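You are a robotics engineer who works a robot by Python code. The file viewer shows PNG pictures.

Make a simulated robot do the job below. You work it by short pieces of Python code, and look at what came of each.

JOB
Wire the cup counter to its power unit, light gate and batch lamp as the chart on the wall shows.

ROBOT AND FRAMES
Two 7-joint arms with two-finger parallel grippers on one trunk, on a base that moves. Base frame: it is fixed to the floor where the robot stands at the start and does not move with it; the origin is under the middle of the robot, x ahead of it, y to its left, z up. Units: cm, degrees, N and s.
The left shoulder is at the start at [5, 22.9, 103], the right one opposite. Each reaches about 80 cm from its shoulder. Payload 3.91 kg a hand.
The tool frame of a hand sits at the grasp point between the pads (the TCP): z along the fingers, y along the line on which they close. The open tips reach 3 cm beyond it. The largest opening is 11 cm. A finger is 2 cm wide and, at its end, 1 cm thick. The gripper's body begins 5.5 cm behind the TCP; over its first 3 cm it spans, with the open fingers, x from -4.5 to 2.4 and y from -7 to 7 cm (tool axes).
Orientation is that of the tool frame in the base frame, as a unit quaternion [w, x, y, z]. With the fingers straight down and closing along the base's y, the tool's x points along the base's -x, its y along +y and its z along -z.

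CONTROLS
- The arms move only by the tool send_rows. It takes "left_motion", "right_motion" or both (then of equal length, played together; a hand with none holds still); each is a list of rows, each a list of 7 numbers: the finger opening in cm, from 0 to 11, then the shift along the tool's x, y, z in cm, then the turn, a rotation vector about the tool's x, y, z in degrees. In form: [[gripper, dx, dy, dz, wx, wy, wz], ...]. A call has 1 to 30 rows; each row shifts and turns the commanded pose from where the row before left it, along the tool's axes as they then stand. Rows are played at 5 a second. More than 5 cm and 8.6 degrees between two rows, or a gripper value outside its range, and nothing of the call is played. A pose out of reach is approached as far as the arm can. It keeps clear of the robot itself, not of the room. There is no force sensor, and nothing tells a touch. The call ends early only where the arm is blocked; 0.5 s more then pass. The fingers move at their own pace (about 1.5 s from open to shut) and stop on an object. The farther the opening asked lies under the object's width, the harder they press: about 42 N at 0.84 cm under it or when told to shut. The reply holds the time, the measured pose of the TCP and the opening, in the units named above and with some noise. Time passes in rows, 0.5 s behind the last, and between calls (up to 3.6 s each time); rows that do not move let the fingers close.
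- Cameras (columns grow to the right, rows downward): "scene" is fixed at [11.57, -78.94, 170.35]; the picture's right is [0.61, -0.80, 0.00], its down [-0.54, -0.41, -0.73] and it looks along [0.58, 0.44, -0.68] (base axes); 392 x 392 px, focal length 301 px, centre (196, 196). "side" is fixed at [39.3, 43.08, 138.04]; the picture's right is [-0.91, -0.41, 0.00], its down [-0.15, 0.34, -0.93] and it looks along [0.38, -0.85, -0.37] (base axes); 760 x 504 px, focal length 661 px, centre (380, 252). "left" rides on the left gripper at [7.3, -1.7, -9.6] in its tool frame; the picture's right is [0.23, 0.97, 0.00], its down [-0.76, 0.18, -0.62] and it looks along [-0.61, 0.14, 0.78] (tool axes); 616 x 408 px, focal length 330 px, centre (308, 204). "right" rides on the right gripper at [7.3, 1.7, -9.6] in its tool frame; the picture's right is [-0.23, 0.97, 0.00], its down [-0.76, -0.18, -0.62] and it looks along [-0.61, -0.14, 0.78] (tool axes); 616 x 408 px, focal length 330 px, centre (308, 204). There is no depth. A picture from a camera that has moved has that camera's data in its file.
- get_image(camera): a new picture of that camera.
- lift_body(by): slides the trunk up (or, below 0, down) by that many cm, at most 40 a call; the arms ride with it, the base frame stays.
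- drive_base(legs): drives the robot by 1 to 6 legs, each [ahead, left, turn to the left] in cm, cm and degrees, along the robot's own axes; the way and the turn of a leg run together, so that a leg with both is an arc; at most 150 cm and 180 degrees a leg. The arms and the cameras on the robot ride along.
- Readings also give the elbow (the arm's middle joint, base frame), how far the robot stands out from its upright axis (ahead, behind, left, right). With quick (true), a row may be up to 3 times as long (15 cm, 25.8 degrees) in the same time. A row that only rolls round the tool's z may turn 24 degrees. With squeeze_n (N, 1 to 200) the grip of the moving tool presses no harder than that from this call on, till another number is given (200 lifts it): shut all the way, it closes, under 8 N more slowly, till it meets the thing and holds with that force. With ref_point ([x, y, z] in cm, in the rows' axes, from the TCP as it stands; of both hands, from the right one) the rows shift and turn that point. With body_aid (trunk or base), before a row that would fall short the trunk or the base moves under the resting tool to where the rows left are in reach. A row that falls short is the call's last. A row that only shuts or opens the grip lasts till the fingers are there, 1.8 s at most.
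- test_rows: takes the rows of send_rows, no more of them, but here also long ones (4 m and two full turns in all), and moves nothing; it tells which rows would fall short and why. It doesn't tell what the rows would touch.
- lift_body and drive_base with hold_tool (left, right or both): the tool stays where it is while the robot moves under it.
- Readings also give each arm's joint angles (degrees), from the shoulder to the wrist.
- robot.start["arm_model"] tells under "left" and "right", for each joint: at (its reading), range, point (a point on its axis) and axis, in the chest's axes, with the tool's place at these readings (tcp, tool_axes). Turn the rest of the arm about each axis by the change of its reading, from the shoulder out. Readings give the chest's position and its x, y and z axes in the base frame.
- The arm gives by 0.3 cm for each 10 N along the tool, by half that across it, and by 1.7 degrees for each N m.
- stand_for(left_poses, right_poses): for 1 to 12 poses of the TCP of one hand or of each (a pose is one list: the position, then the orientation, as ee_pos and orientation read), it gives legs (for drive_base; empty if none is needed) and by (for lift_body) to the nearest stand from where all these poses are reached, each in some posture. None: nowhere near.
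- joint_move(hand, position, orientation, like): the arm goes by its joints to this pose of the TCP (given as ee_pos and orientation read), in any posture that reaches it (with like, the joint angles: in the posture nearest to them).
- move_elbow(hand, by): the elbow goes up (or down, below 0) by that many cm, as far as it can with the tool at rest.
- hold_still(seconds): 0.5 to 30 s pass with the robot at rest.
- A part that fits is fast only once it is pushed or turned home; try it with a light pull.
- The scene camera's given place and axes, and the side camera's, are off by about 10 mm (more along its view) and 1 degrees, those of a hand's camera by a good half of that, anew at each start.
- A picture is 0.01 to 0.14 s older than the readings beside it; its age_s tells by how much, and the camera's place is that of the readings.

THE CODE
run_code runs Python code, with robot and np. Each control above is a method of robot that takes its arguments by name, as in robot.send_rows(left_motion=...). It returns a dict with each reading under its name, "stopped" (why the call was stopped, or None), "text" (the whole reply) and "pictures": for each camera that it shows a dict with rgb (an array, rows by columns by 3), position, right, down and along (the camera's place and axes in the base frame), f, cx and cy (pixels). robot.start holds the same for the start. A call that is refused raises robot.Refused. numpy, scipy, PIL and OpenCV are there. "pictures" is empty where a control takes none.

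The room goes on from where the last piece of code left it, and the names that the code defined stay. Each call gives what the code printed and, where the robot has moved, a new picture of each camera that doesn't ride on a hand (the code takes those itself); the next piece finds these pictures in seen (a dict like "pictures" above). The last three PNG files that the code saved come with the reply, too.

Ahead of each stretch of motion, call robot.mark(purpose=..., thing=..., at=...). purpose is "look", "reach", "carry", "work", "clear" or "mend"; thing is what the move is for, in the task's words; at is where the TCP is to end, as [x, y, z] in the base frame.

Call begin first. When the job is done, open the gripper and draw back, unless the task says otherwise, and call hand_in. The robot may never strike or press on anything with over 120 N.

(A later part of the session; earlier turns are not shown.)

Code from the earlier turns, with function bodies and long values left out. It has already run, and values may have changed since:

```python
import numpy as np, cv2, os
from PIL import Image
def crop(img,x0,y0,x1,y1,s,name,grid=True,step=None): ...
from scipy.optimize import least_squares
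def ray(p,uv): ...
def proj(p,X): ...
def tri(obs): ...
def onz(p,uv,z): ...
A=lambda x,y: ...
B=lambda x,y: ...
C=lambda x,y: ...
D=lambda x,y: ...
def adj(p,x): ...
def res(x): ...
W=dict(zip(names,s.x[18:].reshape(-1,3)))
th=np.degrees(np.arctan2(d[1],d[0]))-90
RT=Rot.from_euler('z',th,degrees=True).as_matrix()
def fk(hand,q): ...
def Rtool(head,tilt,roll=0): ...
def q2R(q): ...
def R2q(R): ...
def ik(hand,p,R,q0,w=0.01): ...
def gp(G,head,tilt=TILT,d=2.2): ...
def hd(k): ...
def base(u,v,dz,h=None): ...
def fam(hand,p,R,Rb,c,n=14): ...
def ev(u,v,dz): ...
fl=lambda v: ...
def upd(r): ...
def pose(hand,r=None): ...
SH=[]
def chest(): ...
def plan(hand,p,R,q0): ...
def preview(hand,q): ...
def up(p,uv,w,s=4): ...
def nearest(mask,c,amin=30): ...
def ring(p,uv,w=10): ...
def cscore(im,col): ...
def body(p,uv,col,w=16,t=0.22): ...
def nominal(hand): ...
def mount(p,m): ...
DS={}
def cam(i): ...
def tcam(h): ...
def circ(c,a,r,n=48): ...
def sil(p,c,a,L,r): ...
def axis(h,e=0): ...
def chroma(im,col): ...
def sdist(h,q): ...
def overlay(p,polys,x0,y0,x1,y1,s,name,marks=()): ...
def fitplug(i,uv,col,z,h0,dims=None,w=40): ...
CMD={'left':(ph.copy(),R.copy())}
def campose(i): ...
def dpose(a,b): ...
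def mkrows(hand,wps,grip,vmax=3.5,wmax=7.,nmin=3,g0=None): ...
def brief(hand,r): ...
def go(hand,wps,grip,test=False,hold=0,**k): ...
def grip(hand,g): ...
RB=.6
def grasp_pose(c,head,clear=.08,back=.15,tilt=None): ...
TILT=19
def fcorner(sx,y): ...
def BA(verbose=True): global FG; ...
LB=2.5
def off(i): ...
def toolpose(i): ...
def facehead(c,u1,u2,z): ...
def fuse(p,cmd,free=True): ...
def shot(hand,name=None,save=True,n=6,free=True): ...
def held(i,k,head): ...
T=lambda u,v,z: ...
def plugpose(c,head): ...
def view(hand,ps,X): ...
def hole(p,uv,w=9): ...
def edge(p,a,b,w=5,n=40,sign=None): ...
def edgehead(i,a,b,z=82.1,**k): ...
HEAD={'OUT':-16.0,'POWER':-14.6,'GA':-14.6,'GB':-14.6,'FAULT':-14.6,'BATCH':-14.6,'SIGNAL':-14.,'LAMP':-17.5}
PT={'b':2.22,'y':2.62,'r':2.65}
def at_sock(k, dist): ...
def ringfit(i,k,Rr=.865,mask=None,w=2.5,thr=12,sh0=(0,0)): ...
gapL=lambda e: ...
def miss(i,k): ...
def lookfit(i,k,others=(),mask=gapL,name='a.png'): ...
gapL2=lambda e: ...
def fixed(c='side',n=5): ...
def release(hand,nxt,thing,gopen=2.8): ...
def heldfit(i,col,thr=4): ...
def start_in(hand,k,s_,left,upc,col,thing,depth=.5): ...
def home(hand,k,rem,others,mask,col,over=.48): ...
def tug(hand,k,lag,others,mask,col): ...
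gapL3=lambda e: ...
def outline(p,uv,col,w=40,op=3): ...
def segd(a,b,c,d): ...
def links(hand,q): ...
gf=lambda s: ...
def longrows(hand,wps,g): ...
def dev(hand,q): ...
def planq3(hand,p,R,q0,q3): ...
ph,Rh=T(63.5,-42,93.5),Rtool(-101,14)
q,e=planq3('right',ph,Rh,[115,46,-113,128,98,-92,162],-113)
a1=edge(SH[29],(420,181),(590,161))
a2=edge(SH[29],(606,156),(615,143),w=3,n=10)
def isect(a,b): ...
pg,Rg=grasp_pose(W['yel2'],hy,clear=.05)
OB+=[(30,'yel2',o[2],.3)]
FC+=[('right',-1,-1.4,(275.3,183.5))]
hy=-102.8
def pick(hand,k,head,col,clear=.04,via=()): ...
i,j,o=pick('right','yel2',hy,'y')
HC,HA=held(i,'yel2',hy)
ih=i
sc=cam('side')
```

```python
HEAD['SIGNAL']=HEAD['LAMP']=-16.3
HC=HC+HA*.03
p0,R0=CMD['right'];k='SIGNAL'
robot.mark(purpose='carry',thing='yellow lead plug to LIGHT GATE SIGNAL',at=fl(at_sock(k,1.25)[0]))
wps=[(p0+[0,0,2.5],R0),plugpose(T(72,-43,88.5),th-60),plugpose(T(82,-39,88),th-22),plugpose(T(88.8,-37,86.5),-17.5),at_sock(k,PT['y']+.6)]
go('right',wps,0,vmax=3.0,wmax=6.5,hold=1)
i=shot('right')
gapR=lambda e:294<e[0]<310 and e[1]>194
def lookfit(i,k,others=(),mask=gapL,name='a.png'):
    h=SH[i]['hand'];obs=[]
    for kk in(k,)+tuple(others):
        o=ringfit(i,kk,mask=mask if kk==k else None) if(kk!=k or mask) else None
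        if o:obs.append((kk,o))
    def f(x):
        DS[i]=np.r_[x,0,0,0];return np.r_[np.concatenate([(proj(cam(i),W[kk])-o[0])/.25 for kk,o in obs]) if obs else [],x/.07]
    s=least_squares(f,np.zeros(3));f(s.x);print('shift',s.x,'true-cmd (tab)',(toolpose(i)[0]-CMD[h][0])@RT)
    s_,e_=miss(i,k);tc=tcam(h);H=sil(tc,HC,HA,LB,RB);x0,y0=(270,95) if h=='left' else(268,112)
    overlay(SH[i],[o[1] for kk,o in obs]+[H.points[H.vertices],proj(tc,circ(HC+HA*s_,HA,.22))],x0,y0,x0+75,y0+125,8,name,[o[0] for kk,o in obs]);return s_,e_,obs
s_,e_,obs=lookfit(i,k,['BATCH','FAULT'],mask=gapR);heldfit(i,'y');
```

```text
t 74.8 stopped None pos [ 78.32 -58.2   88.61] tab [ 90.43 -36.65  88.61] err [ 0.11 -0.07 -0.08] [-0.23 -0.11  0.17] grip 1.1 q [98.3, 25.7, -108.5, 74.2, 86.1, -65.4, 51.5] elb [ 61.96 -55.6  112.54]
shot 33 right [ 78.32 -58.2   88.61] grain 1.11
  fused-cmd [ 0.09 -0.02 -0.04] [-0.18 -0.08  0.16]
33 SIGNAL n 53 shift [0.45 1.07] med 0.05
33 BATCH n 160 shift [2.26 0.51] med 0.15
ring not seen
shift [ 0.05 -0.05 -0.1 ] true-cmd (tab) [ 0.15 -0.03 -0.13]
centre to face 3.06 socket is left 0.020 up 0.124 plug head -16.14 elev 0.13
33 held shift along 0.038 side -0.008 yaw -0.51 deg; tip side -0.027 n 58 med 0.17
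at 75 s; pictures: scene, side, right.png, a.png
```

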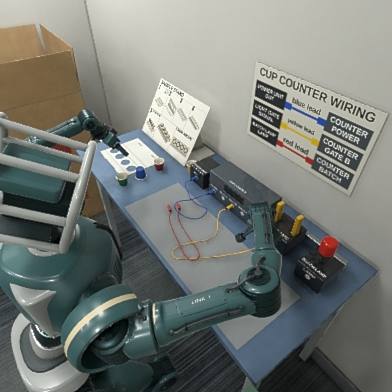

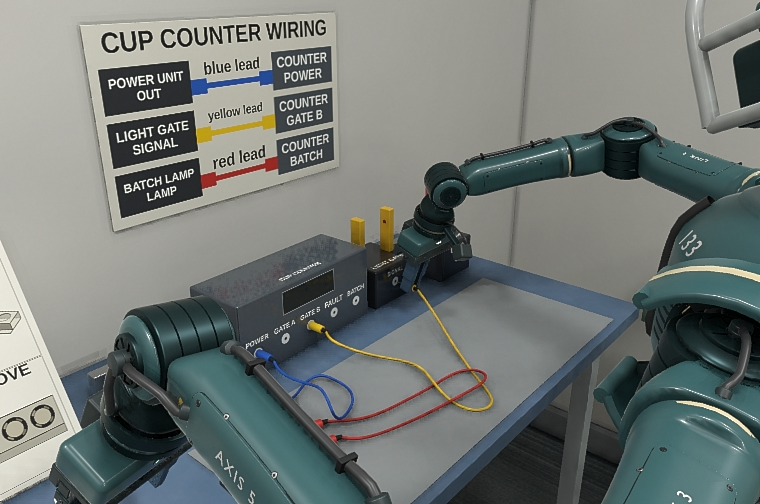

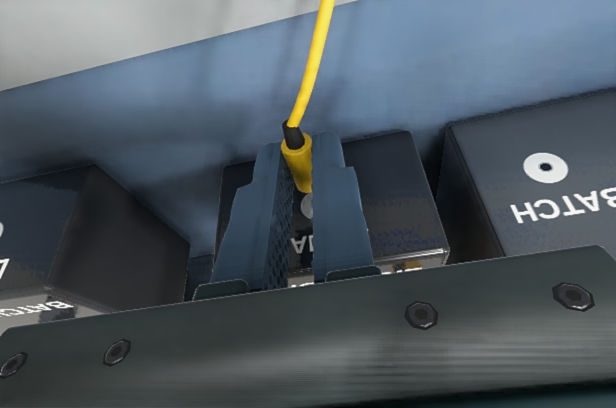

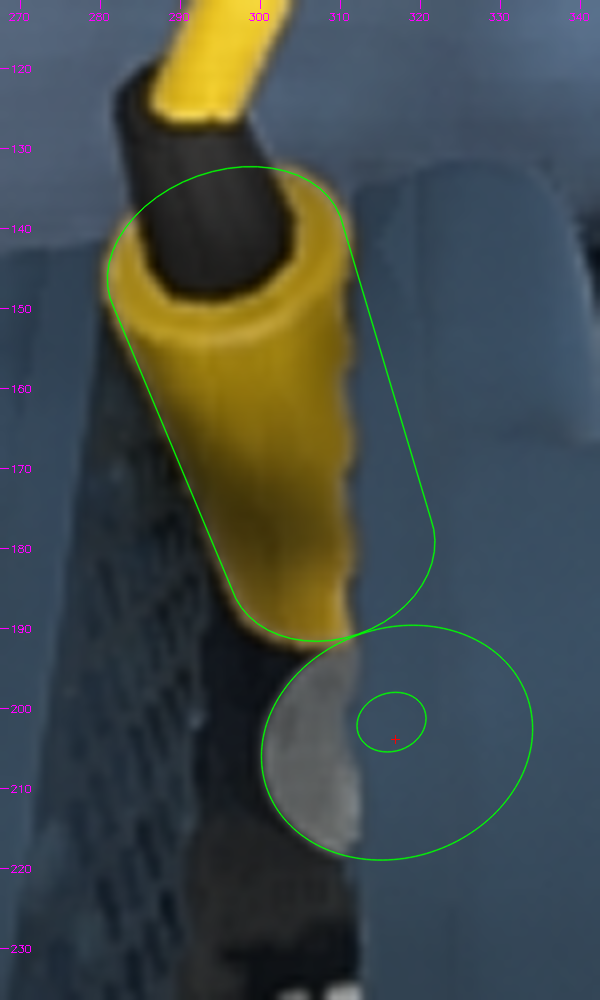

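```python
OB+=[(i,kk,o[0],.25) for kk,o in obs];BA(['SIGNAL','BATCH','LAMP','yel2']);HC,HA=held(ih,'yel2',hy);HC=HC+HA*.03;heldfit(i,'y');s_,e_=miss(i,k)
print(dpose(toolpose(i),CMD['right']),dpose(toolpose(ih),SH[ih]['cmd']))
```

```text
rms 0.43 MT {'left': array([-0.17,  0.57,  0.38, -0.24,  0.65, -0.21]), 'right': array([ 0.27,  0.04,  0.5 ,  0.54, -0.03, -0.45])} FG [0.97 2.94 0.06]
BATCH [ 85.49 -49.17  86.11] [ 95.11 -26.1   86.11] [0.04 0.04 0.1 ]
LAMP [ 75.43 -75.    86.1 ] [ 91.86 -53.63  86.1 ] [0.04 0.06 0.1 ]
SIGNAL [ 82.34 -59.33  86.1 ] [ 94.61 -36.73  86.1 ] [0.04 0.04 0.1 ]
yel2 [ 51.26 -59.68  82.76] [ 64.62 -44.88  82.76] [0.03 0.04 0.1 ]
DS {29: array([ 0.02, -0.01,  0.01, -0.01, -0.02,  0.01]), 30: array([ 0.02,  0.01, -0.01,  0.01, -0.02,  0.01]), 31: array([-0.02, -0.01,  0.02, -0.02,  0.01, -0.01]), 33: array([-0.  , -0.01, -0.03,  0.  ,  0.02, -0.02])}
fingers 0.7
held [-0.14  0.    2.81] [-0.95  0.    0.33] tilt 19.049455718102436
33 held shift along 0.034 side -0.004 yaw -0.53 deg; tip side -0.025 n 58 med 0.17
centre to face 3.13 socket is left 0.009 up 0.081 plug head -16.16 elev 0.10
(array([ 0.08, -0.03, -0.07]), array([-0.18, -0.06,  0.14])) (array([ 0.  , -0.06, -0.02]), array([-0.06, -0.06,  0.26]))
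at 75 s; pictures: none, as the robot has not moved
```

```python
rem=start_in('right','SIGNAL',s_,.015,.10,'y','yellow lead plug into LIGHT GATE SIGNAL',depth=.55);print('commanded dist',rem)
i=shot('right',free=False,save=False);s_,e_,obs=lookfit(i,'SIGNAL',['BATCH'],mask=gapR);heldfit(i,'y');
```

```text
t 76.3 stopped None pos [ 79.1  -58.43  88.79] tab [ 91.25 -36.67  88.79] err [-0.13 -0.02 -0.  ] [-0.14  0.24 -0.04] grip 1.1 q [97.8, 24.4, -107.8, 70.9, 87.1, -65.9, 49.3] elb [ 62.43 -55.3  112.26]
commanded dist 2.0700000000000003
shot 34 right [ 79.1  -58.43  88.79] grain 1.99
  fused-cmd [-0.01  0.05 -0.  ] [-0.13  0.29  0.05]
34 SIGNAL n 38 shift [1.14 1.82] med 0.05
34 BATCH n 160 shift [-0.19  1.95] med 0.14
shift [-0.12  0.01 -0.03] true-cmd (tab) [-0.14  0.02 -0.03]
centre to face 2.31 socket is left -0.024 up -0.043 plug head -16.25 elev -0.25
34 held shift along 0.013 side -0.002 yaw -0.30 deg; tip side -0.013 n 58 med 0.19
at 76 s; pictures: scene, side, a.png
```

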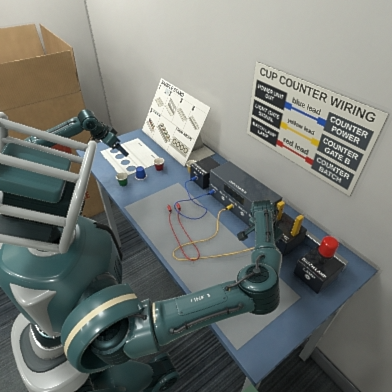

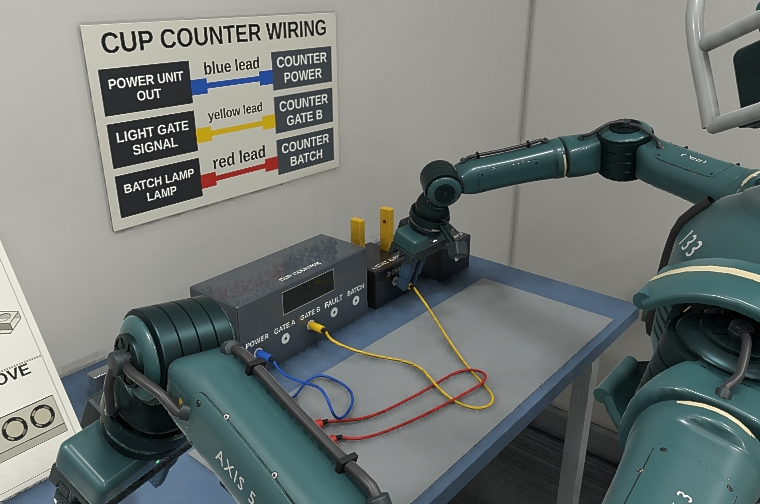

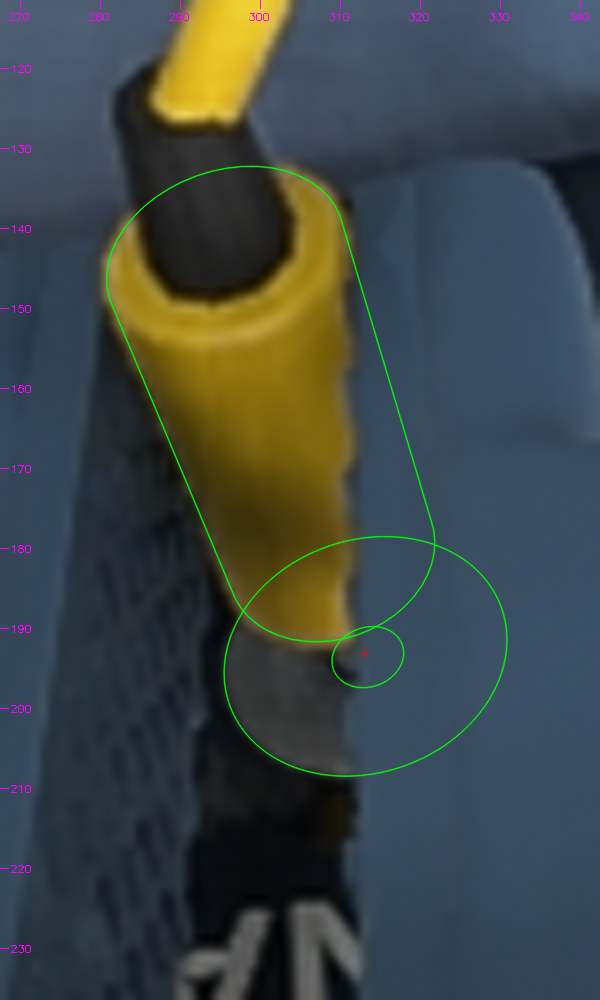

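```python
rem=2.17
s1,ob1=home('right','SIGNAL',rem,['BATCH'],None,'y')
if s1<1.36:
    s2,ob2=tug('right','SIGNAL',s1-(1.25-.48),['BATCH'],None,'y');print([(a[0],a[1][0],b[1][0]) for a,b in zip(ob1,ob2)])
```

```text
t 78.0 stopped None pos [ 80.14 -58.62  88.91] tab [ 92.3  -36.6   88.91] err [-0.43  0.18  0.12] [0.02 0.67 0.08] grip 1.1 q [96.8, 22.5, -107.0, 66.3, 88.1, -66.5, 46.4] elb [ 62.88 -54.25 111.81]
shot 35 right [ 80.14 -58.62  88.91] grain 4.75
  fused-cmd [-0.46  0.14  0.02] [-0.05  0.73  0.06]
35 BATCH n 160 shift [-0.22  1.71] med 0.05
shift [-0.04  0.02 -0.05] true-cmd (tab) [-0.52  0.04 -0.02]
centre to face 1.32 socket is left -0.026 up -0.032 plug head -16.24 elev -0.69
35 held shift along 0.012 side -0.001 yaw -0.15 deg; tip side -0.007 n 58 med 0.16
t 79.4 stopped None pos [ 80.11 -58.61  88.87] tab [ 92.27 -36.59  88.87] err [0.15 0.01 0.08] [-0.19 -0.12 -0.05] grip 1.1 q [97.0, 23.3, -107.1, 68.0, 87.0, -65.9, 47.8] elb [ 62.92 -54.54 111.92]
shot 36 right [ 80.11 -58.61  88.87] grain 4.22
  fused-cmd [ 0.11 -0.02  0.01] [-0.24 -0.13 -0.03]
36 BATCH n 160 shift [-0.04  1.98] med 0.06
shift [-0.05  0.02 -0.06] true-cmd (tab) [ 0.06  0.02 -0.06]
centre to face 1.33 socket is left -0.019 up -0.037 plug head -16.33 elev 0.19
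[('BATCH', array([560.02, 138.81]), array([560.01, 138.38]))]
at 79 s; pictures: scene, side, a.png, b.png
```

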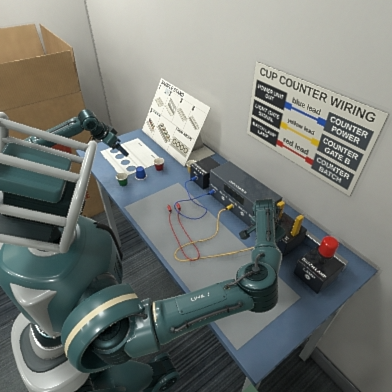

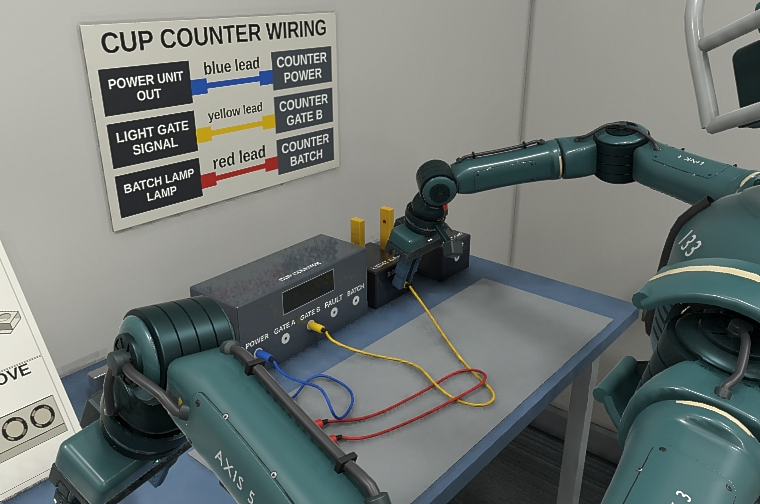

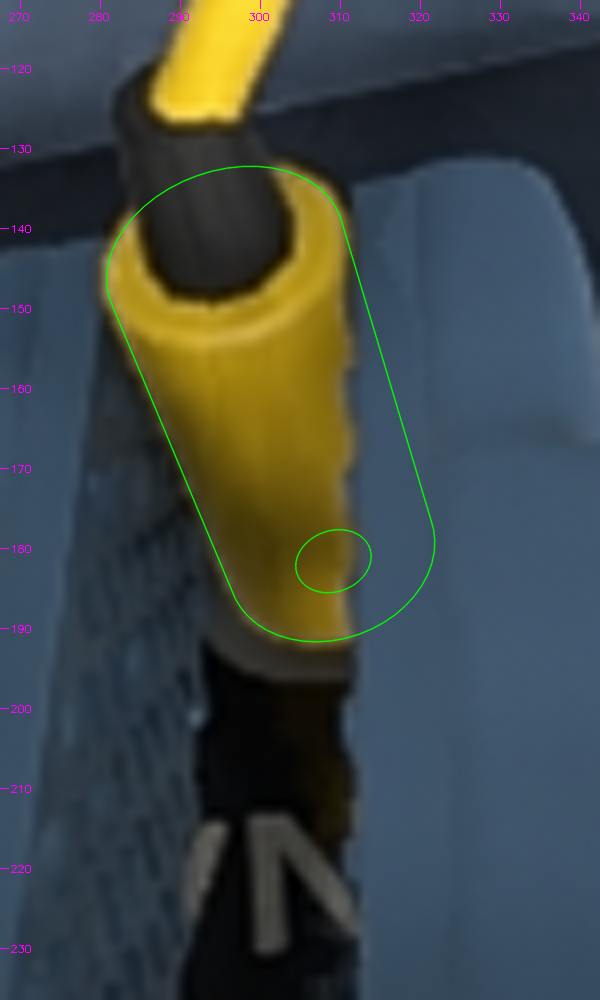

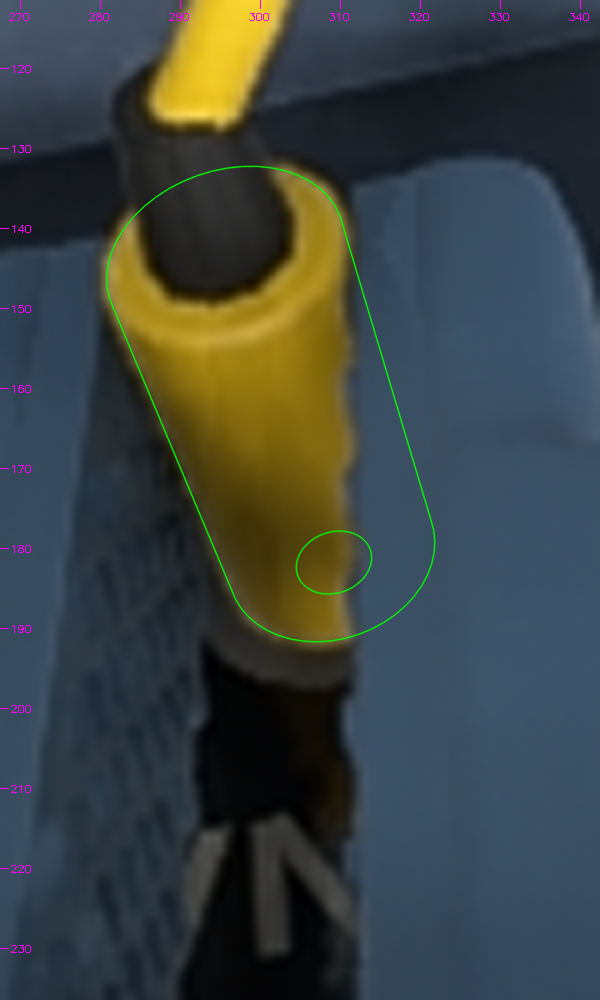

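```python
ps=fixed(n=8);crop(ps['rgb'],290,330,510,450,6,'a.png')
pc=fixed('scene',8);crop(pc['rgb'],155,175,255,275,9,'b.png',)
for k in('red1','red2'):print(k,proj(pc,W[k]),proj(ps,W[k]))
d=W['red1']-W['red1b'];print(W['red1b'],W['red2b'])
sc=cam('side')
for nm,a,b in(('red1',(295,432.5),B(180,526)),('red2',(307,449),B(236,591))):
    d=onz(sc,a,82.76)-onz(sc,b,82.76);print(nm,np.degrees(np.arctan2(d[1],d[0])))
o=fitplug(0,(470.5,140),'r',82.76,54,dims=(2.5,.6),w=14)
```

```text
red1 [178.5  206.18] [312.98 425.84]
red2 [169.39 208.2 ] [326.19 441.95]
[ 75.82 -20.98  83.92] [ 72.62 -18.77  83.89]
red1 55.712219003689995
red2 53.360980116077
0 r c [ 74.29 -17.12  82.76] head 55.08 dims [2.5 0.6] med 0.26
at 79 s; pictures: a.png, b.png
```

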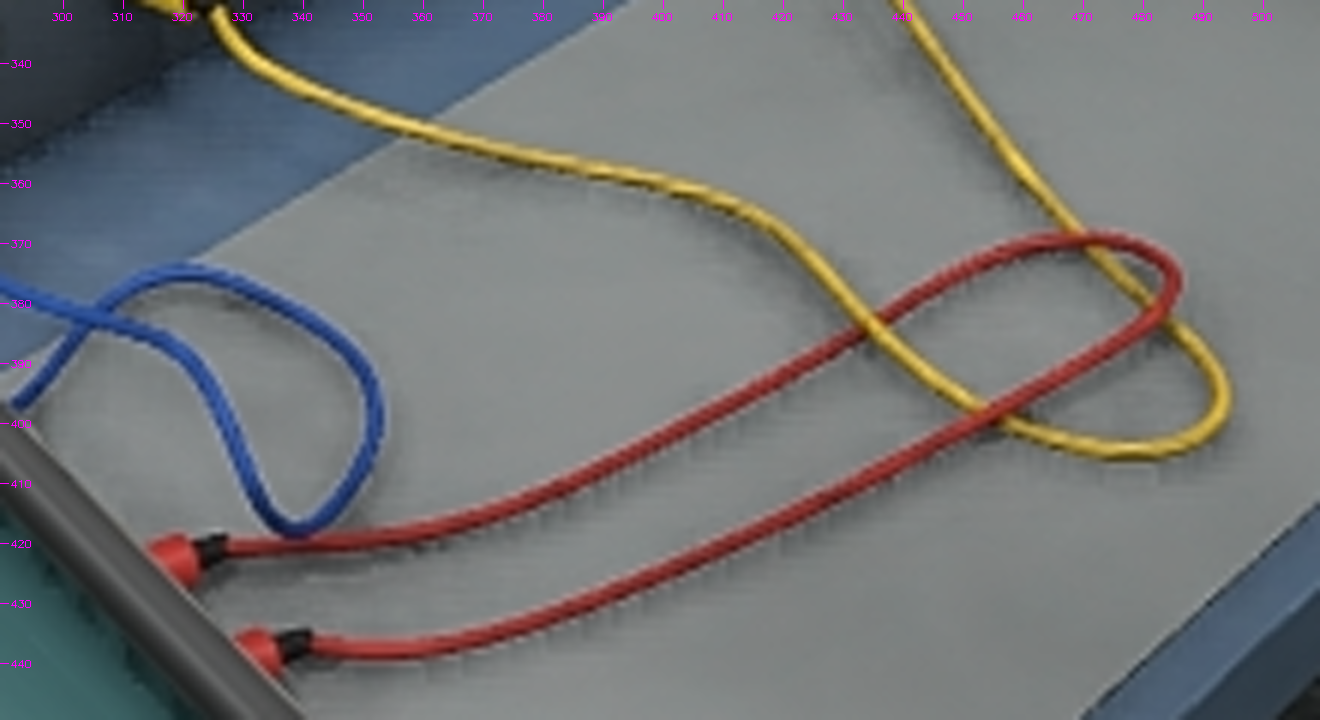

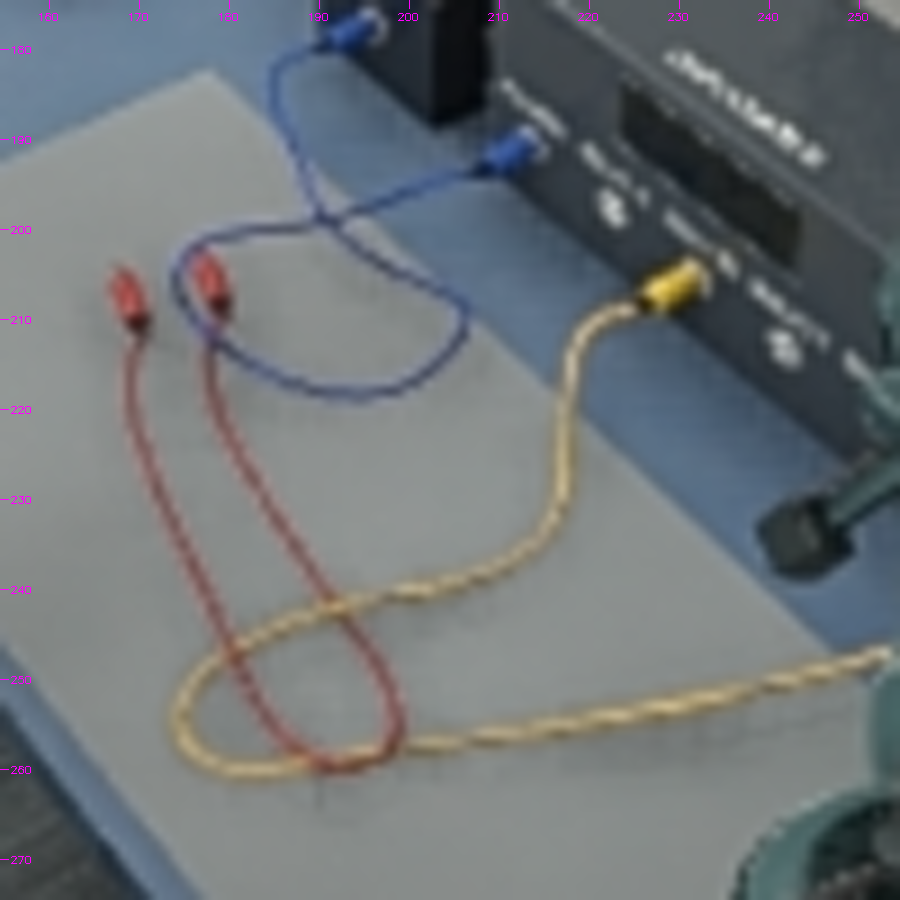

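```python
pu,R0=release('right',None,'yellow lead plug in LIGHT GATE SIGNAL')
hr=54.5
pg,Rg=grasp_pose(W['red2'],hr,clear=.05)
pre=(pg+[0,0,2.4]+axis(hr)*1.8,Rg)
wps=[(pu,R0),(T(83,-24,96.5),Rtool(th+20,TILT)),(T(76.5,-3,95.5),Rtool(th+58,TILT)),(pre[0]+[0,0,4.5]-axis(hr)*.3,Rg),pre]
go('right',wps,2.4,test=True)
robot.mark(purpose='reach',thing='red lead plug',at=fl(pg))
go('right',wps,lambda s:2.8 if s<.2 else 2.4,vmax=3.5,wmax=7)
i=shot('right')
oo={k:fitplug(i,proj(cam(i),W[k]),'r',W[k][2],hr,w=45) for k in('red1','red2')};print(W['red1'],W['red2'])
overlay(SH[i],[o[3] for o in oo.values()],170,30,390,200,6,'a.png',[o[2] for o in oo.values()]);
```

```text
t 79.9 stopped None pos [ 79.94 -58.61  88.85] tab [ 92.1  -36.64  88.85] err [-0.02  0.01  0.06] [-0.19 -0.12 -0.05] grip 2.81 q [97.1, 23.5, -107.1, 68.4, 86.9, -66.0, 48.0] elb [ 62.67 -54.54 111.67]
18 every row is in reach
t 84.0 stopped None pos [ 74.5  -16.43  87.8 ] tab [76.24  2.82 87.8 ] err [-0.11  0.02  0.05] [-0.01 -0.18  0.16] grip 2.39 q [89.4, -22.6, -97.1, 48.1, 94.0, -65.4, 0.3] elb [ 61.94 -30.21 108.27]
shot 37 right [ 74.5  -16.43  87.8 ] grain 1.18
  fused-cmd [-0.02  0.01  0.02] [-0.03 -0.12  0.16]
37 r c [ 77.98 -18.39  82.77] head 55.16 dims [ 4.4  -0.63] med 0.33
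37 r c [ 74.22 -17.04  82.76] head 55.04 dims [2.49 0.62] med 0.2
[ 77.4  -19.23  82.77] [ 74.21 -17.01  82.76]
at 84 s; pictures: scene, side, right.png, a.png
```

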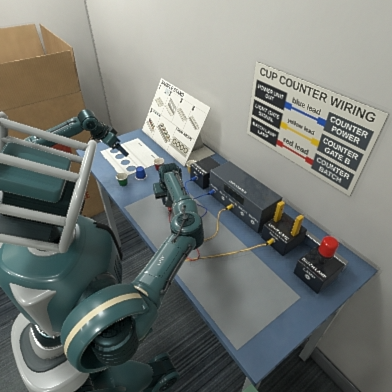

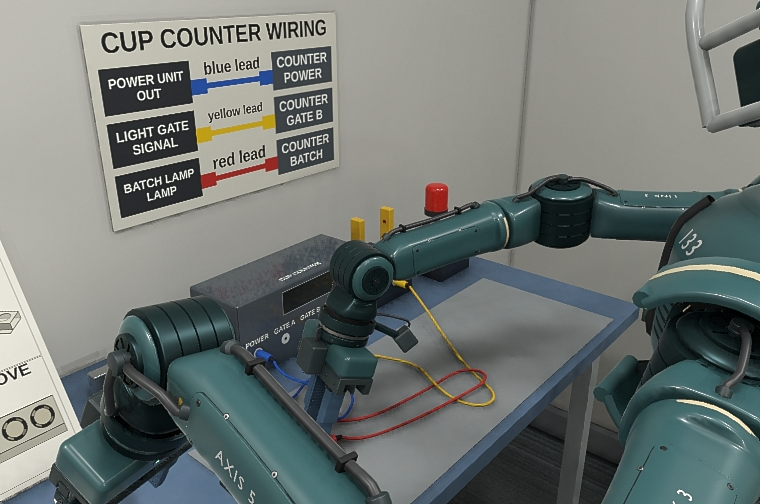

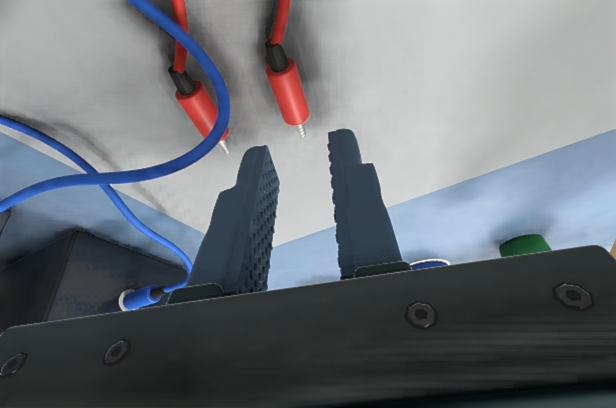

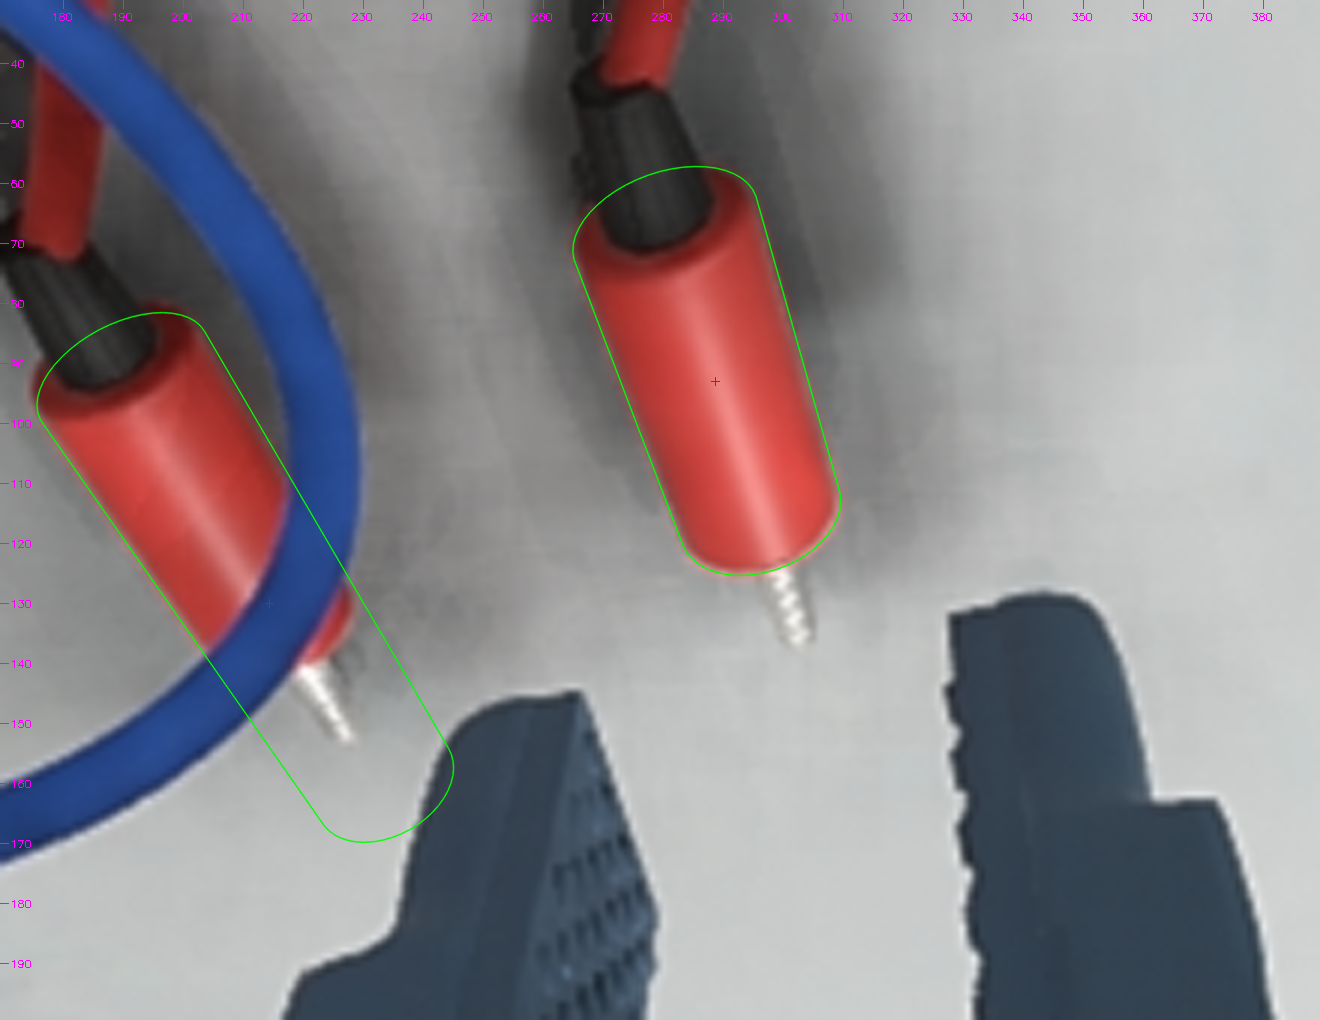

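```python
OB+=[(37,'red2',oo['red2'][2],.3)];BA(['red2','red1']);hr=55.0
pg,Rg=grasp_pose(W['red2'],hr,clear=.04)
via=[(pg+[0,0,.6]+axis(hr)*1.1,Rg)]
go('right',via+[(pg+[0,0,.05],Rg)],2.4,vmax=1.0,test=True)
def pick(hand,k,head,col,clear=.04,via=(),g=2.8):
    pg,Rg=grasp_pose(W[k],head,clear=clear)
    go(hand,list(via)+[(pg+[0,0,.05],Rg)],g,vmax=1.0)
    i=shot(hand,name='b.png');o=fitplug(i,proj(cam(i),W[k]),col,W[k][2],head,w=45)
    a=overlay(SH[i],[o[3]],235,95,375,225,5,'a.png',[o[2]])
    if np.linalg.norm(o[0]-W[k])>.3:print('plug is off; not closing');return i,None,o
    grip(hand,0)
    j=shot(hand,save=False,free=False);b=crop(SH[j]['rgb'],235,95,375,225,5,'a.png');Image.fromarray(np.hstack([a,b])).save('a.png')
    return i,j,o
i,j,o=pick('right','red2',hr,'r',via=via,g=2.4)
if j:
    OB.append((i,'red2',o[2],.3));BA(['red2','BATCH']);HC,HA=held(i,'red2',hr);heldfit(j,'r');ih=i
```

```text
rms 0.42 MT {'left': array([-0.17,  0.56,  0.39, -0.25,  0.64, -0.21]), 'right': array([ 0.27,  0.03,  0.51,  0.54, -0.04, -0.44])} FG [0.97 2.95 0.06]
red1 [ 77.4  -19.24  82.75] [79.75  0.83 82.75] [0.08 0.09 0.1 ]
red2 [ 74.22 -17.02  82.74] [76.12  2.18 82.74] [0.05 0.04 0.1 ]
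DS {30: array([ 0.02,  0.01, -0.01,  0.01, -0.02,  0.01]), 31: array([-0.02, -0.01,  0.02, -0.02,  0.01, -0.01]), 33: array([-0.  , -0.01, -0.03, -0.  ,  0.02, -0.02]), 37: array([-0.  ,  0.01,  0.  ,  0.01,  0.  ,  0.  ])}
fingers 0.71
6 every row is in reach
t 85.5 stopped None pos [ 73.51 -17.87  85.39] tab [75.64  1.18 85.39] err [-0.07  0.07  0.  ] [ 0.11 -0.29  0.08] grip 2.39 q [88.3, -18.4, -100.4, 55.2, 93.1, -61.6, 3.2] elb [ 62.73 -32.44 107.91]
shot 38 right [ 73.51 -17.87  85.39] grain 1.17
  fused-cmd [ 0.    0.03 -0.03] [ 0.11 -0.22  0.08]
38 r c [ 74.21 -17.06  82.74] head 55.16 dims [2.52 0.62] med 0.12
t 86.3 stopped None pos [ 73.65 -18.06  85.3 ] tab [75.82  1.03 85.3 ] err [ 0.07 -0.12 -0.09] [-0.11  0.13  0.06] grip 1.09 q [88.3, -18.5, -100.4, 54.9, 93.3, -62.2, 3.0] elb [ 62.68 -32.33 107.82]
shot 39 right [ 73.65 -18.06  85.3 ] grain 1.73
  fused-cmd [ 0.03 -0.08 -0.05] [-0.13  0.09  0.05]
rms 0.42 MT {'left': array([-0.17,  0.55,  0.4 , -0.25,  0.64, -0.21]), 'right': array([ 0.27,  0.03,  0.52,  0.54, -0.05, -0.45])} FG [0.97 2.96 0.06]
BATCH [ 85.5  -49.18  86.09] [ 95.11 -26.11  86.09] [0.04 0.03 0.1 ]
red2 [ 74.22 -17.03  82.73] [76.12  2.17 82.73] [0.04 0.04 0.09]
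DS {31: array([-0.02, -0.01,  0.02, -0.02,  0.01, -0.01]), 33: array([-0.  , -0.02, -0.04, -0.  ,  0.02, -0.02]), 37: array([-0.,  0., -0.,  0.,  0.,  0.]), 38: array([-0.  ,  0.01,  0.01,  0.01, -0.  ,  0.  ])}
fingers 0.7
held [-0.16  0.    2.85] [-0.94  0.    0.33] tilt 19.226426661806308
39 held shift along 0.164 side -0.008 yaw 0.06 deg; tip side -0.006 n 58 med 0.11
at 86 s; pictures: scene, side, b.png, a.png
```

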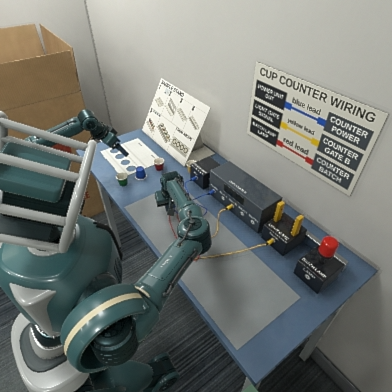

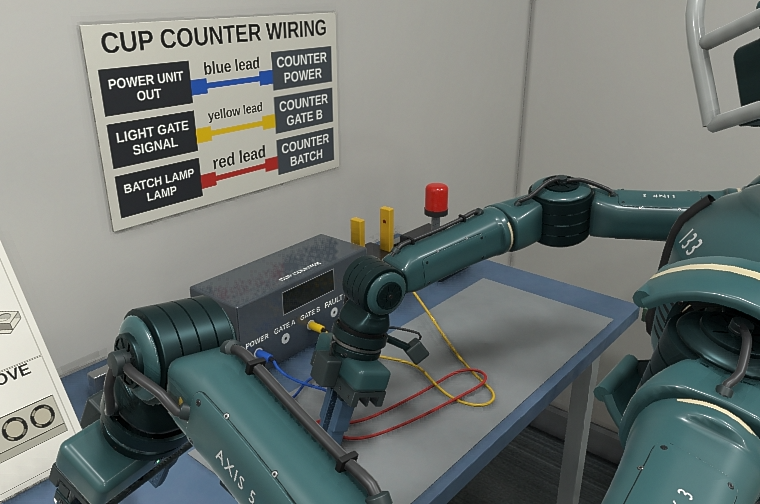

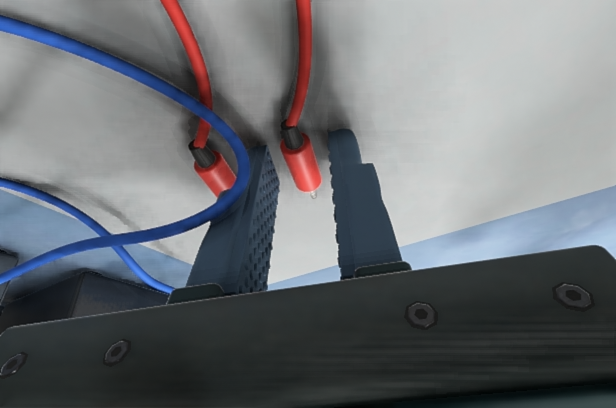

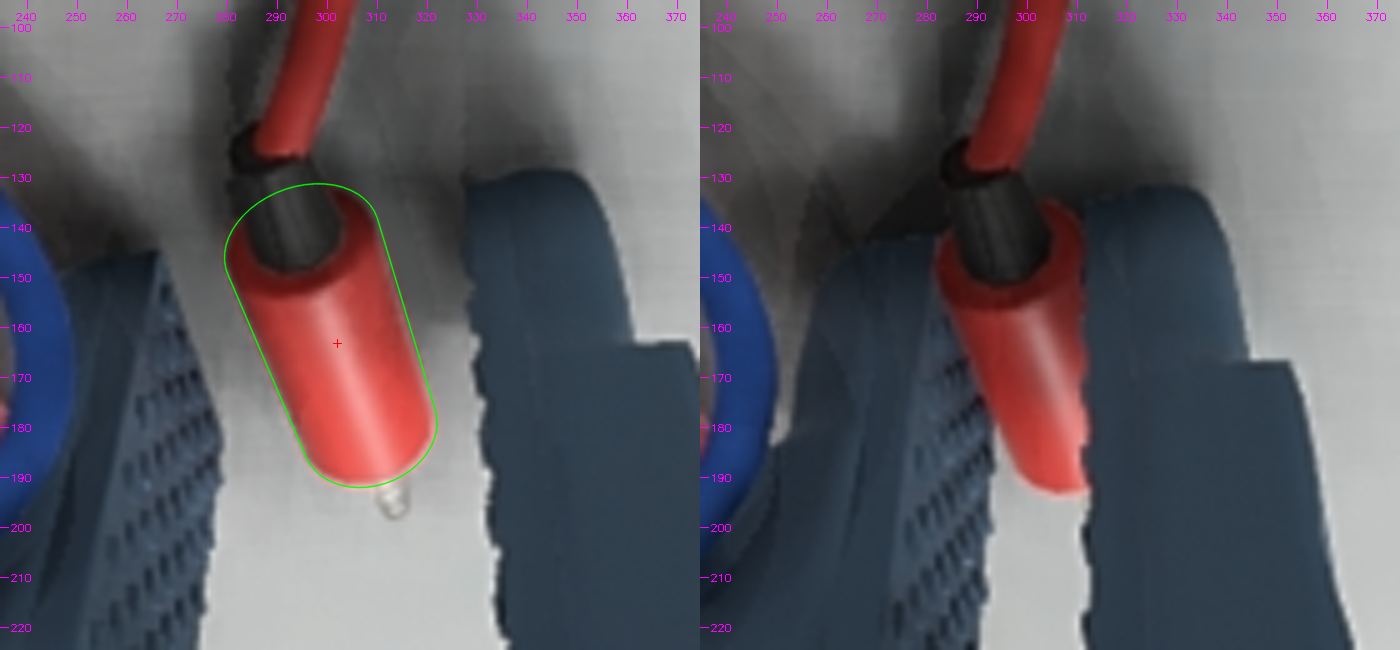

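```python
HC=HC+HA*.125;heldfit(j,'r')
p0,R0=CMD['right'];k='BATCH'
robot.mark(purpose='carry',thing='red lead plug to COUNTER BATCH',at=fl(at_sock(k,1.25)[0]))
wps=[(p0+[0,0,2.5]+T(-.7,.6,0),R0),plugpose(T(73,-1.5,89),th+58),plugpose(T(76,-12,90.3),th+35),plugpose(T(84,-22.5,89),th+12),plugpose(T(89.3,-25.7,86.6),th+1),at_sock(k,PT['r']+.6)]
go('right',wps,0,vmax=3.0,wmax=6.5,hold=1,test=True)
go('right',wps,0,vmax=3.0,wmax=6.5,hold=1)
i=shot('right')
s_,e_,obs=lookfit(i,k,['FAULT'],mask=gapR);heldfit(i,'r');
```

```text
39 held shift along 0.043 side -0.008 yaw 0.07 deg; tip side -0.005 n 58 med 0.1
17 every row is in reach
t 90.3 stopped None pos [ 81.14 -47.91  88.76] tab [ 90.58 -25.98  88.76] err [-0.04  0.14  0.03] [-0.   -0.15  0.04] grip 1.08 q [98.4, 9.9, -109.4, 64.8, 89.2, -66.0, 56.0] elb [ 64.29 -47.83 112.71]
shot 40 right [ 81.14 -47.91  88.76] grain 1.49
  fused-cmd [0.01 0.06 0.03] [ 0.01 -0.02  0.01]
40 BATCH n 58 shift [-0.16  0.96] med 0.05
40 FAULT n 160 shift [-0.57  0.94] med 0.06
shift [-0.04  0.04 -0.02] true-cmd (tab) [-0.05  0.08  0.01]
centre to face 3.30 socket is left -0.086 up -0.009 plug head -14.59 elev 0.01
40 held shift along 0.052 side -0.012 yaw 0.39 deg; tip side 0.003 n 58 med 0.14
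at 90 s; pictures: scene, side, right.png, a.png
```

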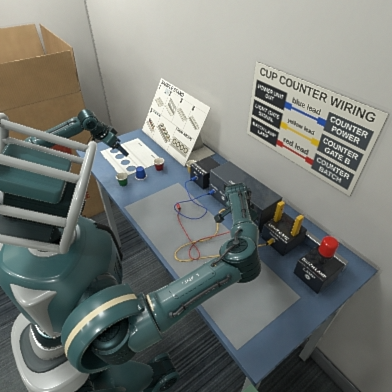

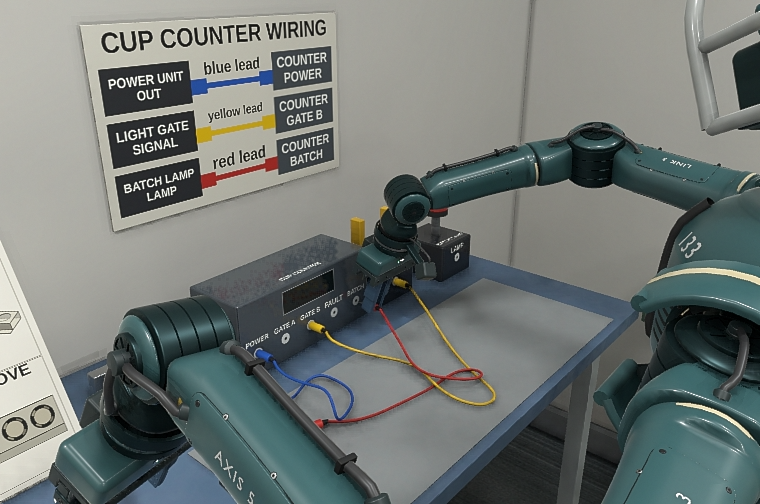

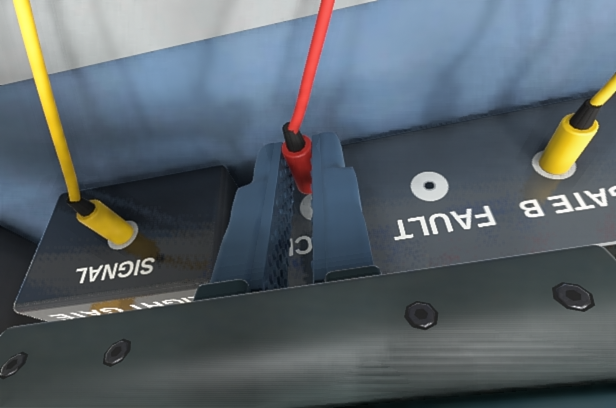

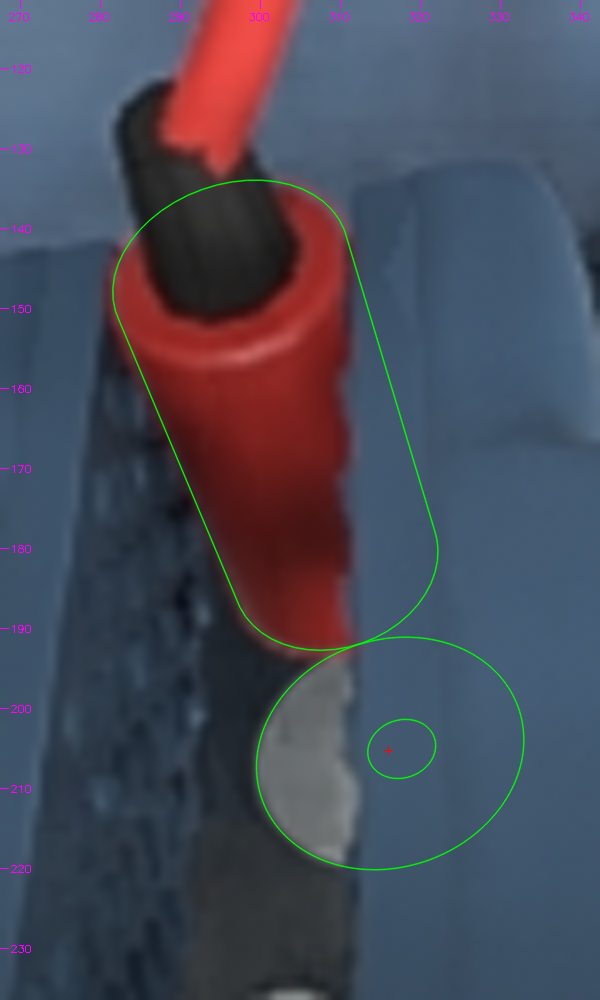

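```python
oS=ringfit(i,'SIGNAL',mask=lambda e:e[1]>238 or e[0]>135);oG=ringfit(i,'GB',mask=lambda e:e[1]>172 or e[0]<538)
OB+=[(i,kk,o[0],.25) for kk,o in obs]+[(i,'SIGNAL',oS[0],.3),(i,'GB',oG[0],.3)];BA(['BATCH','LAMP','red2']);HC,HA=held(ih,'red2',hr);HC=HC+HA*.135;heldfit(i,'r');s_,e_=miss(i,k)
lf=e_@axis(HEAD[k]+90)+.01;upc=e_[2]+.015;print(lf,upc)
if abs(lf)<.15 and abs(upc)<.12:
    rem=start_in('right',k,s_,lf,upc,'r','red lead plug into COUNTER BATCH',depth=.6);print('commanded dist',rem)
    i=shot('right',free=False,save=False);s_,e_,obs=lookfit(i,k,['FAULT'],mask=gapR);heldfit(i,'r');
```

```text
40 SIGNAL n 99 shift [-0.16  0.46] med 0.05
40 GB n 90 shift [-0.13 -0.18] med 0.05
rms 0.42 MT {'left': array([-0.17,  0.56,  0.39, -0.25,  0.65, -0.21]), 'right': array([ 0.27,  0.04,  0.5 ,  0.54, -0.04, -0.42])} FG [0.97 2.95 0.06]
BATCH [ 85.5  -49.18  86.1 ] [ 95.12 -26.11  86.1 ] [0.03 0.03 0.1 ]
LAMP [ 75.43 -75.01  86.09] [ 91.86 -53.64  86.09] [0.04 0.06 0.09]
red2 [ 74.22 -17.03  82.74] [76.12  2.17 82.74] [0.04 0.04 0.09]
DS {33: array([-0.  , -0.02, -0.03, -0.01,  0.02, -0.02]), 37: array([-0.,  0.,  0.,  0.,  0.,  0.]), 38: array([ 0.  ,  0.01,  0.01,  0.01, -0.  ,  0.  ]), 40: array([-0.02,  0.02, -0.02,  0.05,  0.02, -0.  ])}
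fingers 0.72
held [-0.16  0.    2.84] [-0.94  0.    0.33] tilt 19.2273915092972
40 held shift along 0.042 side -0.013 yaw 0.38 deg; tip side 0.001 n 58 med 0.15
centre to face 3.28 socket is left -0.084 up 0.005 plug head -14.59 elev -0.01
-0.07372554789375681 0.020399347023669065
t 91.7 stopped None pos [ 82.25 -48.4   88.79] tab [ 91.77 -26.17  88.79] err [-0.1   0.03  0.04] [0.04 0.18 0.03] grip 1.08 q [97.2, 8.3, -108.6, 59.9, 90.0, -66.4, 52.5] elb [ 64.46 -46.66 112.18]
commanded dist 2.05
shot 41 right [ 82.25 -48.4   88.79] grain 1.21
  fused-cmd [-0.07  0.05  0.  ] [0.08 0.27 0.05]
41 BATCH n 37 shift [-0.06  1.14] med 0.06
41 FAULT n 160 shift [-0.17  1.04] med 0.05
shift [-0.03  0.02 -0.04] true-cmd (tab) [-0.11  0.04 -0.04]
centre to face 2.14 socket is left 0.028 up 0.038 plug head -14.55 elev -0.28
41 held shift along 0.032 side -0.011 yaw 0.43 deg; tip side 0.006 n 58 med 0.16
at 92 s; pictures: scene, side, a.png
```

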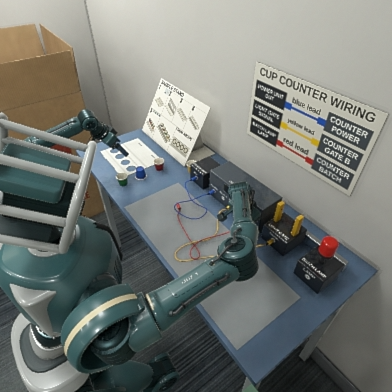

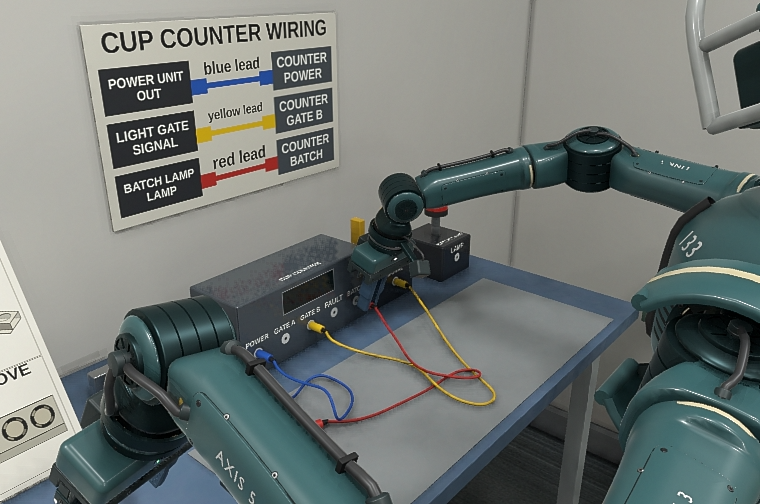

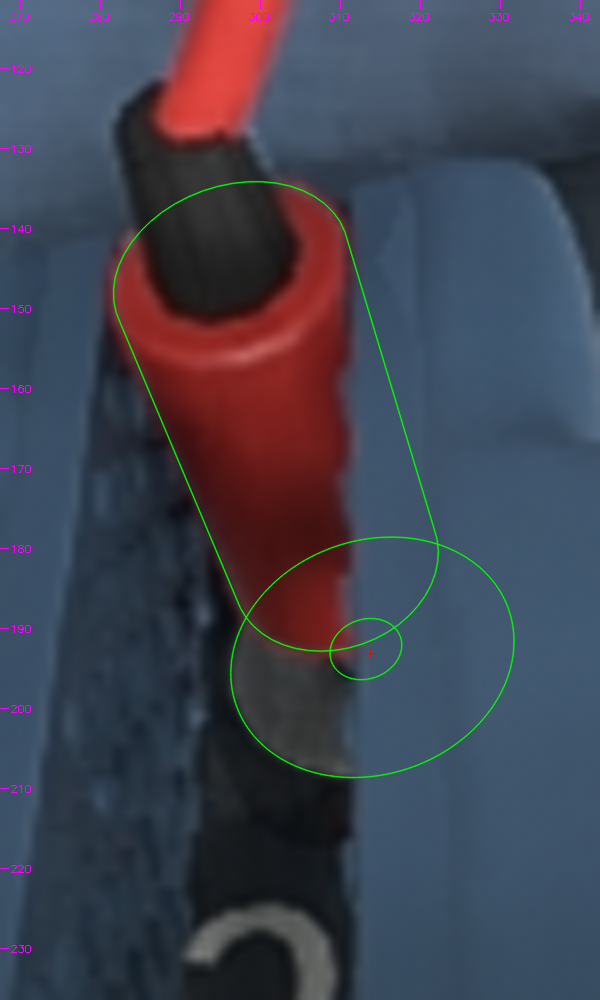

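```python
s1,ob1=home('right','BATCH',rem,['FAULT'],None,'r')
if s1<1.36:
    s2,ob2=tug('right','BATCH',s1-(1.25-.48),['FAULT'],None,'r');print([(a[0],a[1][0],b[1][0]) for a,b in zip(ob1,ob2)])
ps=fixed(n=8);crop(ps['rgb'],290,290,510,450,5,'c.png');
```

```text
t 93.4 stopped None pos [ 83.21 -48.43  88.81] tab [ 92.71 -25.96  88.81] err [-0.38  0.33  0.06] [ 0.12  0.65 -0.08] grip 1.08 q [96.1, 6.5, -107.8, 55.1, 90.8, -67.1, 49.4] elb [ 64.61 -46.07 111.56]
shot 42 right [ 83.21 -48.43  88.81] grain 1.39
  fused-cmd [-0.4   0.24  0.09] [ 0.11  0.65 -0.02]
42 FAULT n 160 shift [2.45 1.71] med 0.06
shift [-0.06 -0.07 -0.08] true-cmd (tab) [-0.49  0.05  0.  ]
centre to face 1.25 socket is left 0.032 up 0.009 plug head -14.62 elev -0.65
42 held shift along 0.036 side -0.005 yaw 0.86 deg; tip side 0.028 n 58 med 0.15
t 94.3 stopped None pos [ 83.18 -48.43  88.77] tab [ 92.68 -25.97  88.77] err [0.14 0.18 0.02] [-0.1  -0.03  0.02] grip 1.08 q [96.3, 7.2, -107.9, 56.7, 89.9, -66.5, 50.5] elb [ 64.6  -46.22 111.51]
shot 43 right [ 83.18 -48.43  88.77] grain 2.01
  fused-cmd [ 0.13  0.15 -0.01] [-0.04 -0.03  0.  ]
43 FAULT n 160 shift [3.18 0.07] med 0.05
shift [-0.02 -0.12 -0.04] true-cmd (tab) [ 0.09  0.06 -0.05]
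centre to face 1.21 socket is left 0.020 up 0.038 plug head -14.60 elev 0.04
[('FAULT', array([436.47, 159.28]), array([436.47, 159.25]))]
at 94 s; pictures: scene, side, a.png, b.png, c.png
```

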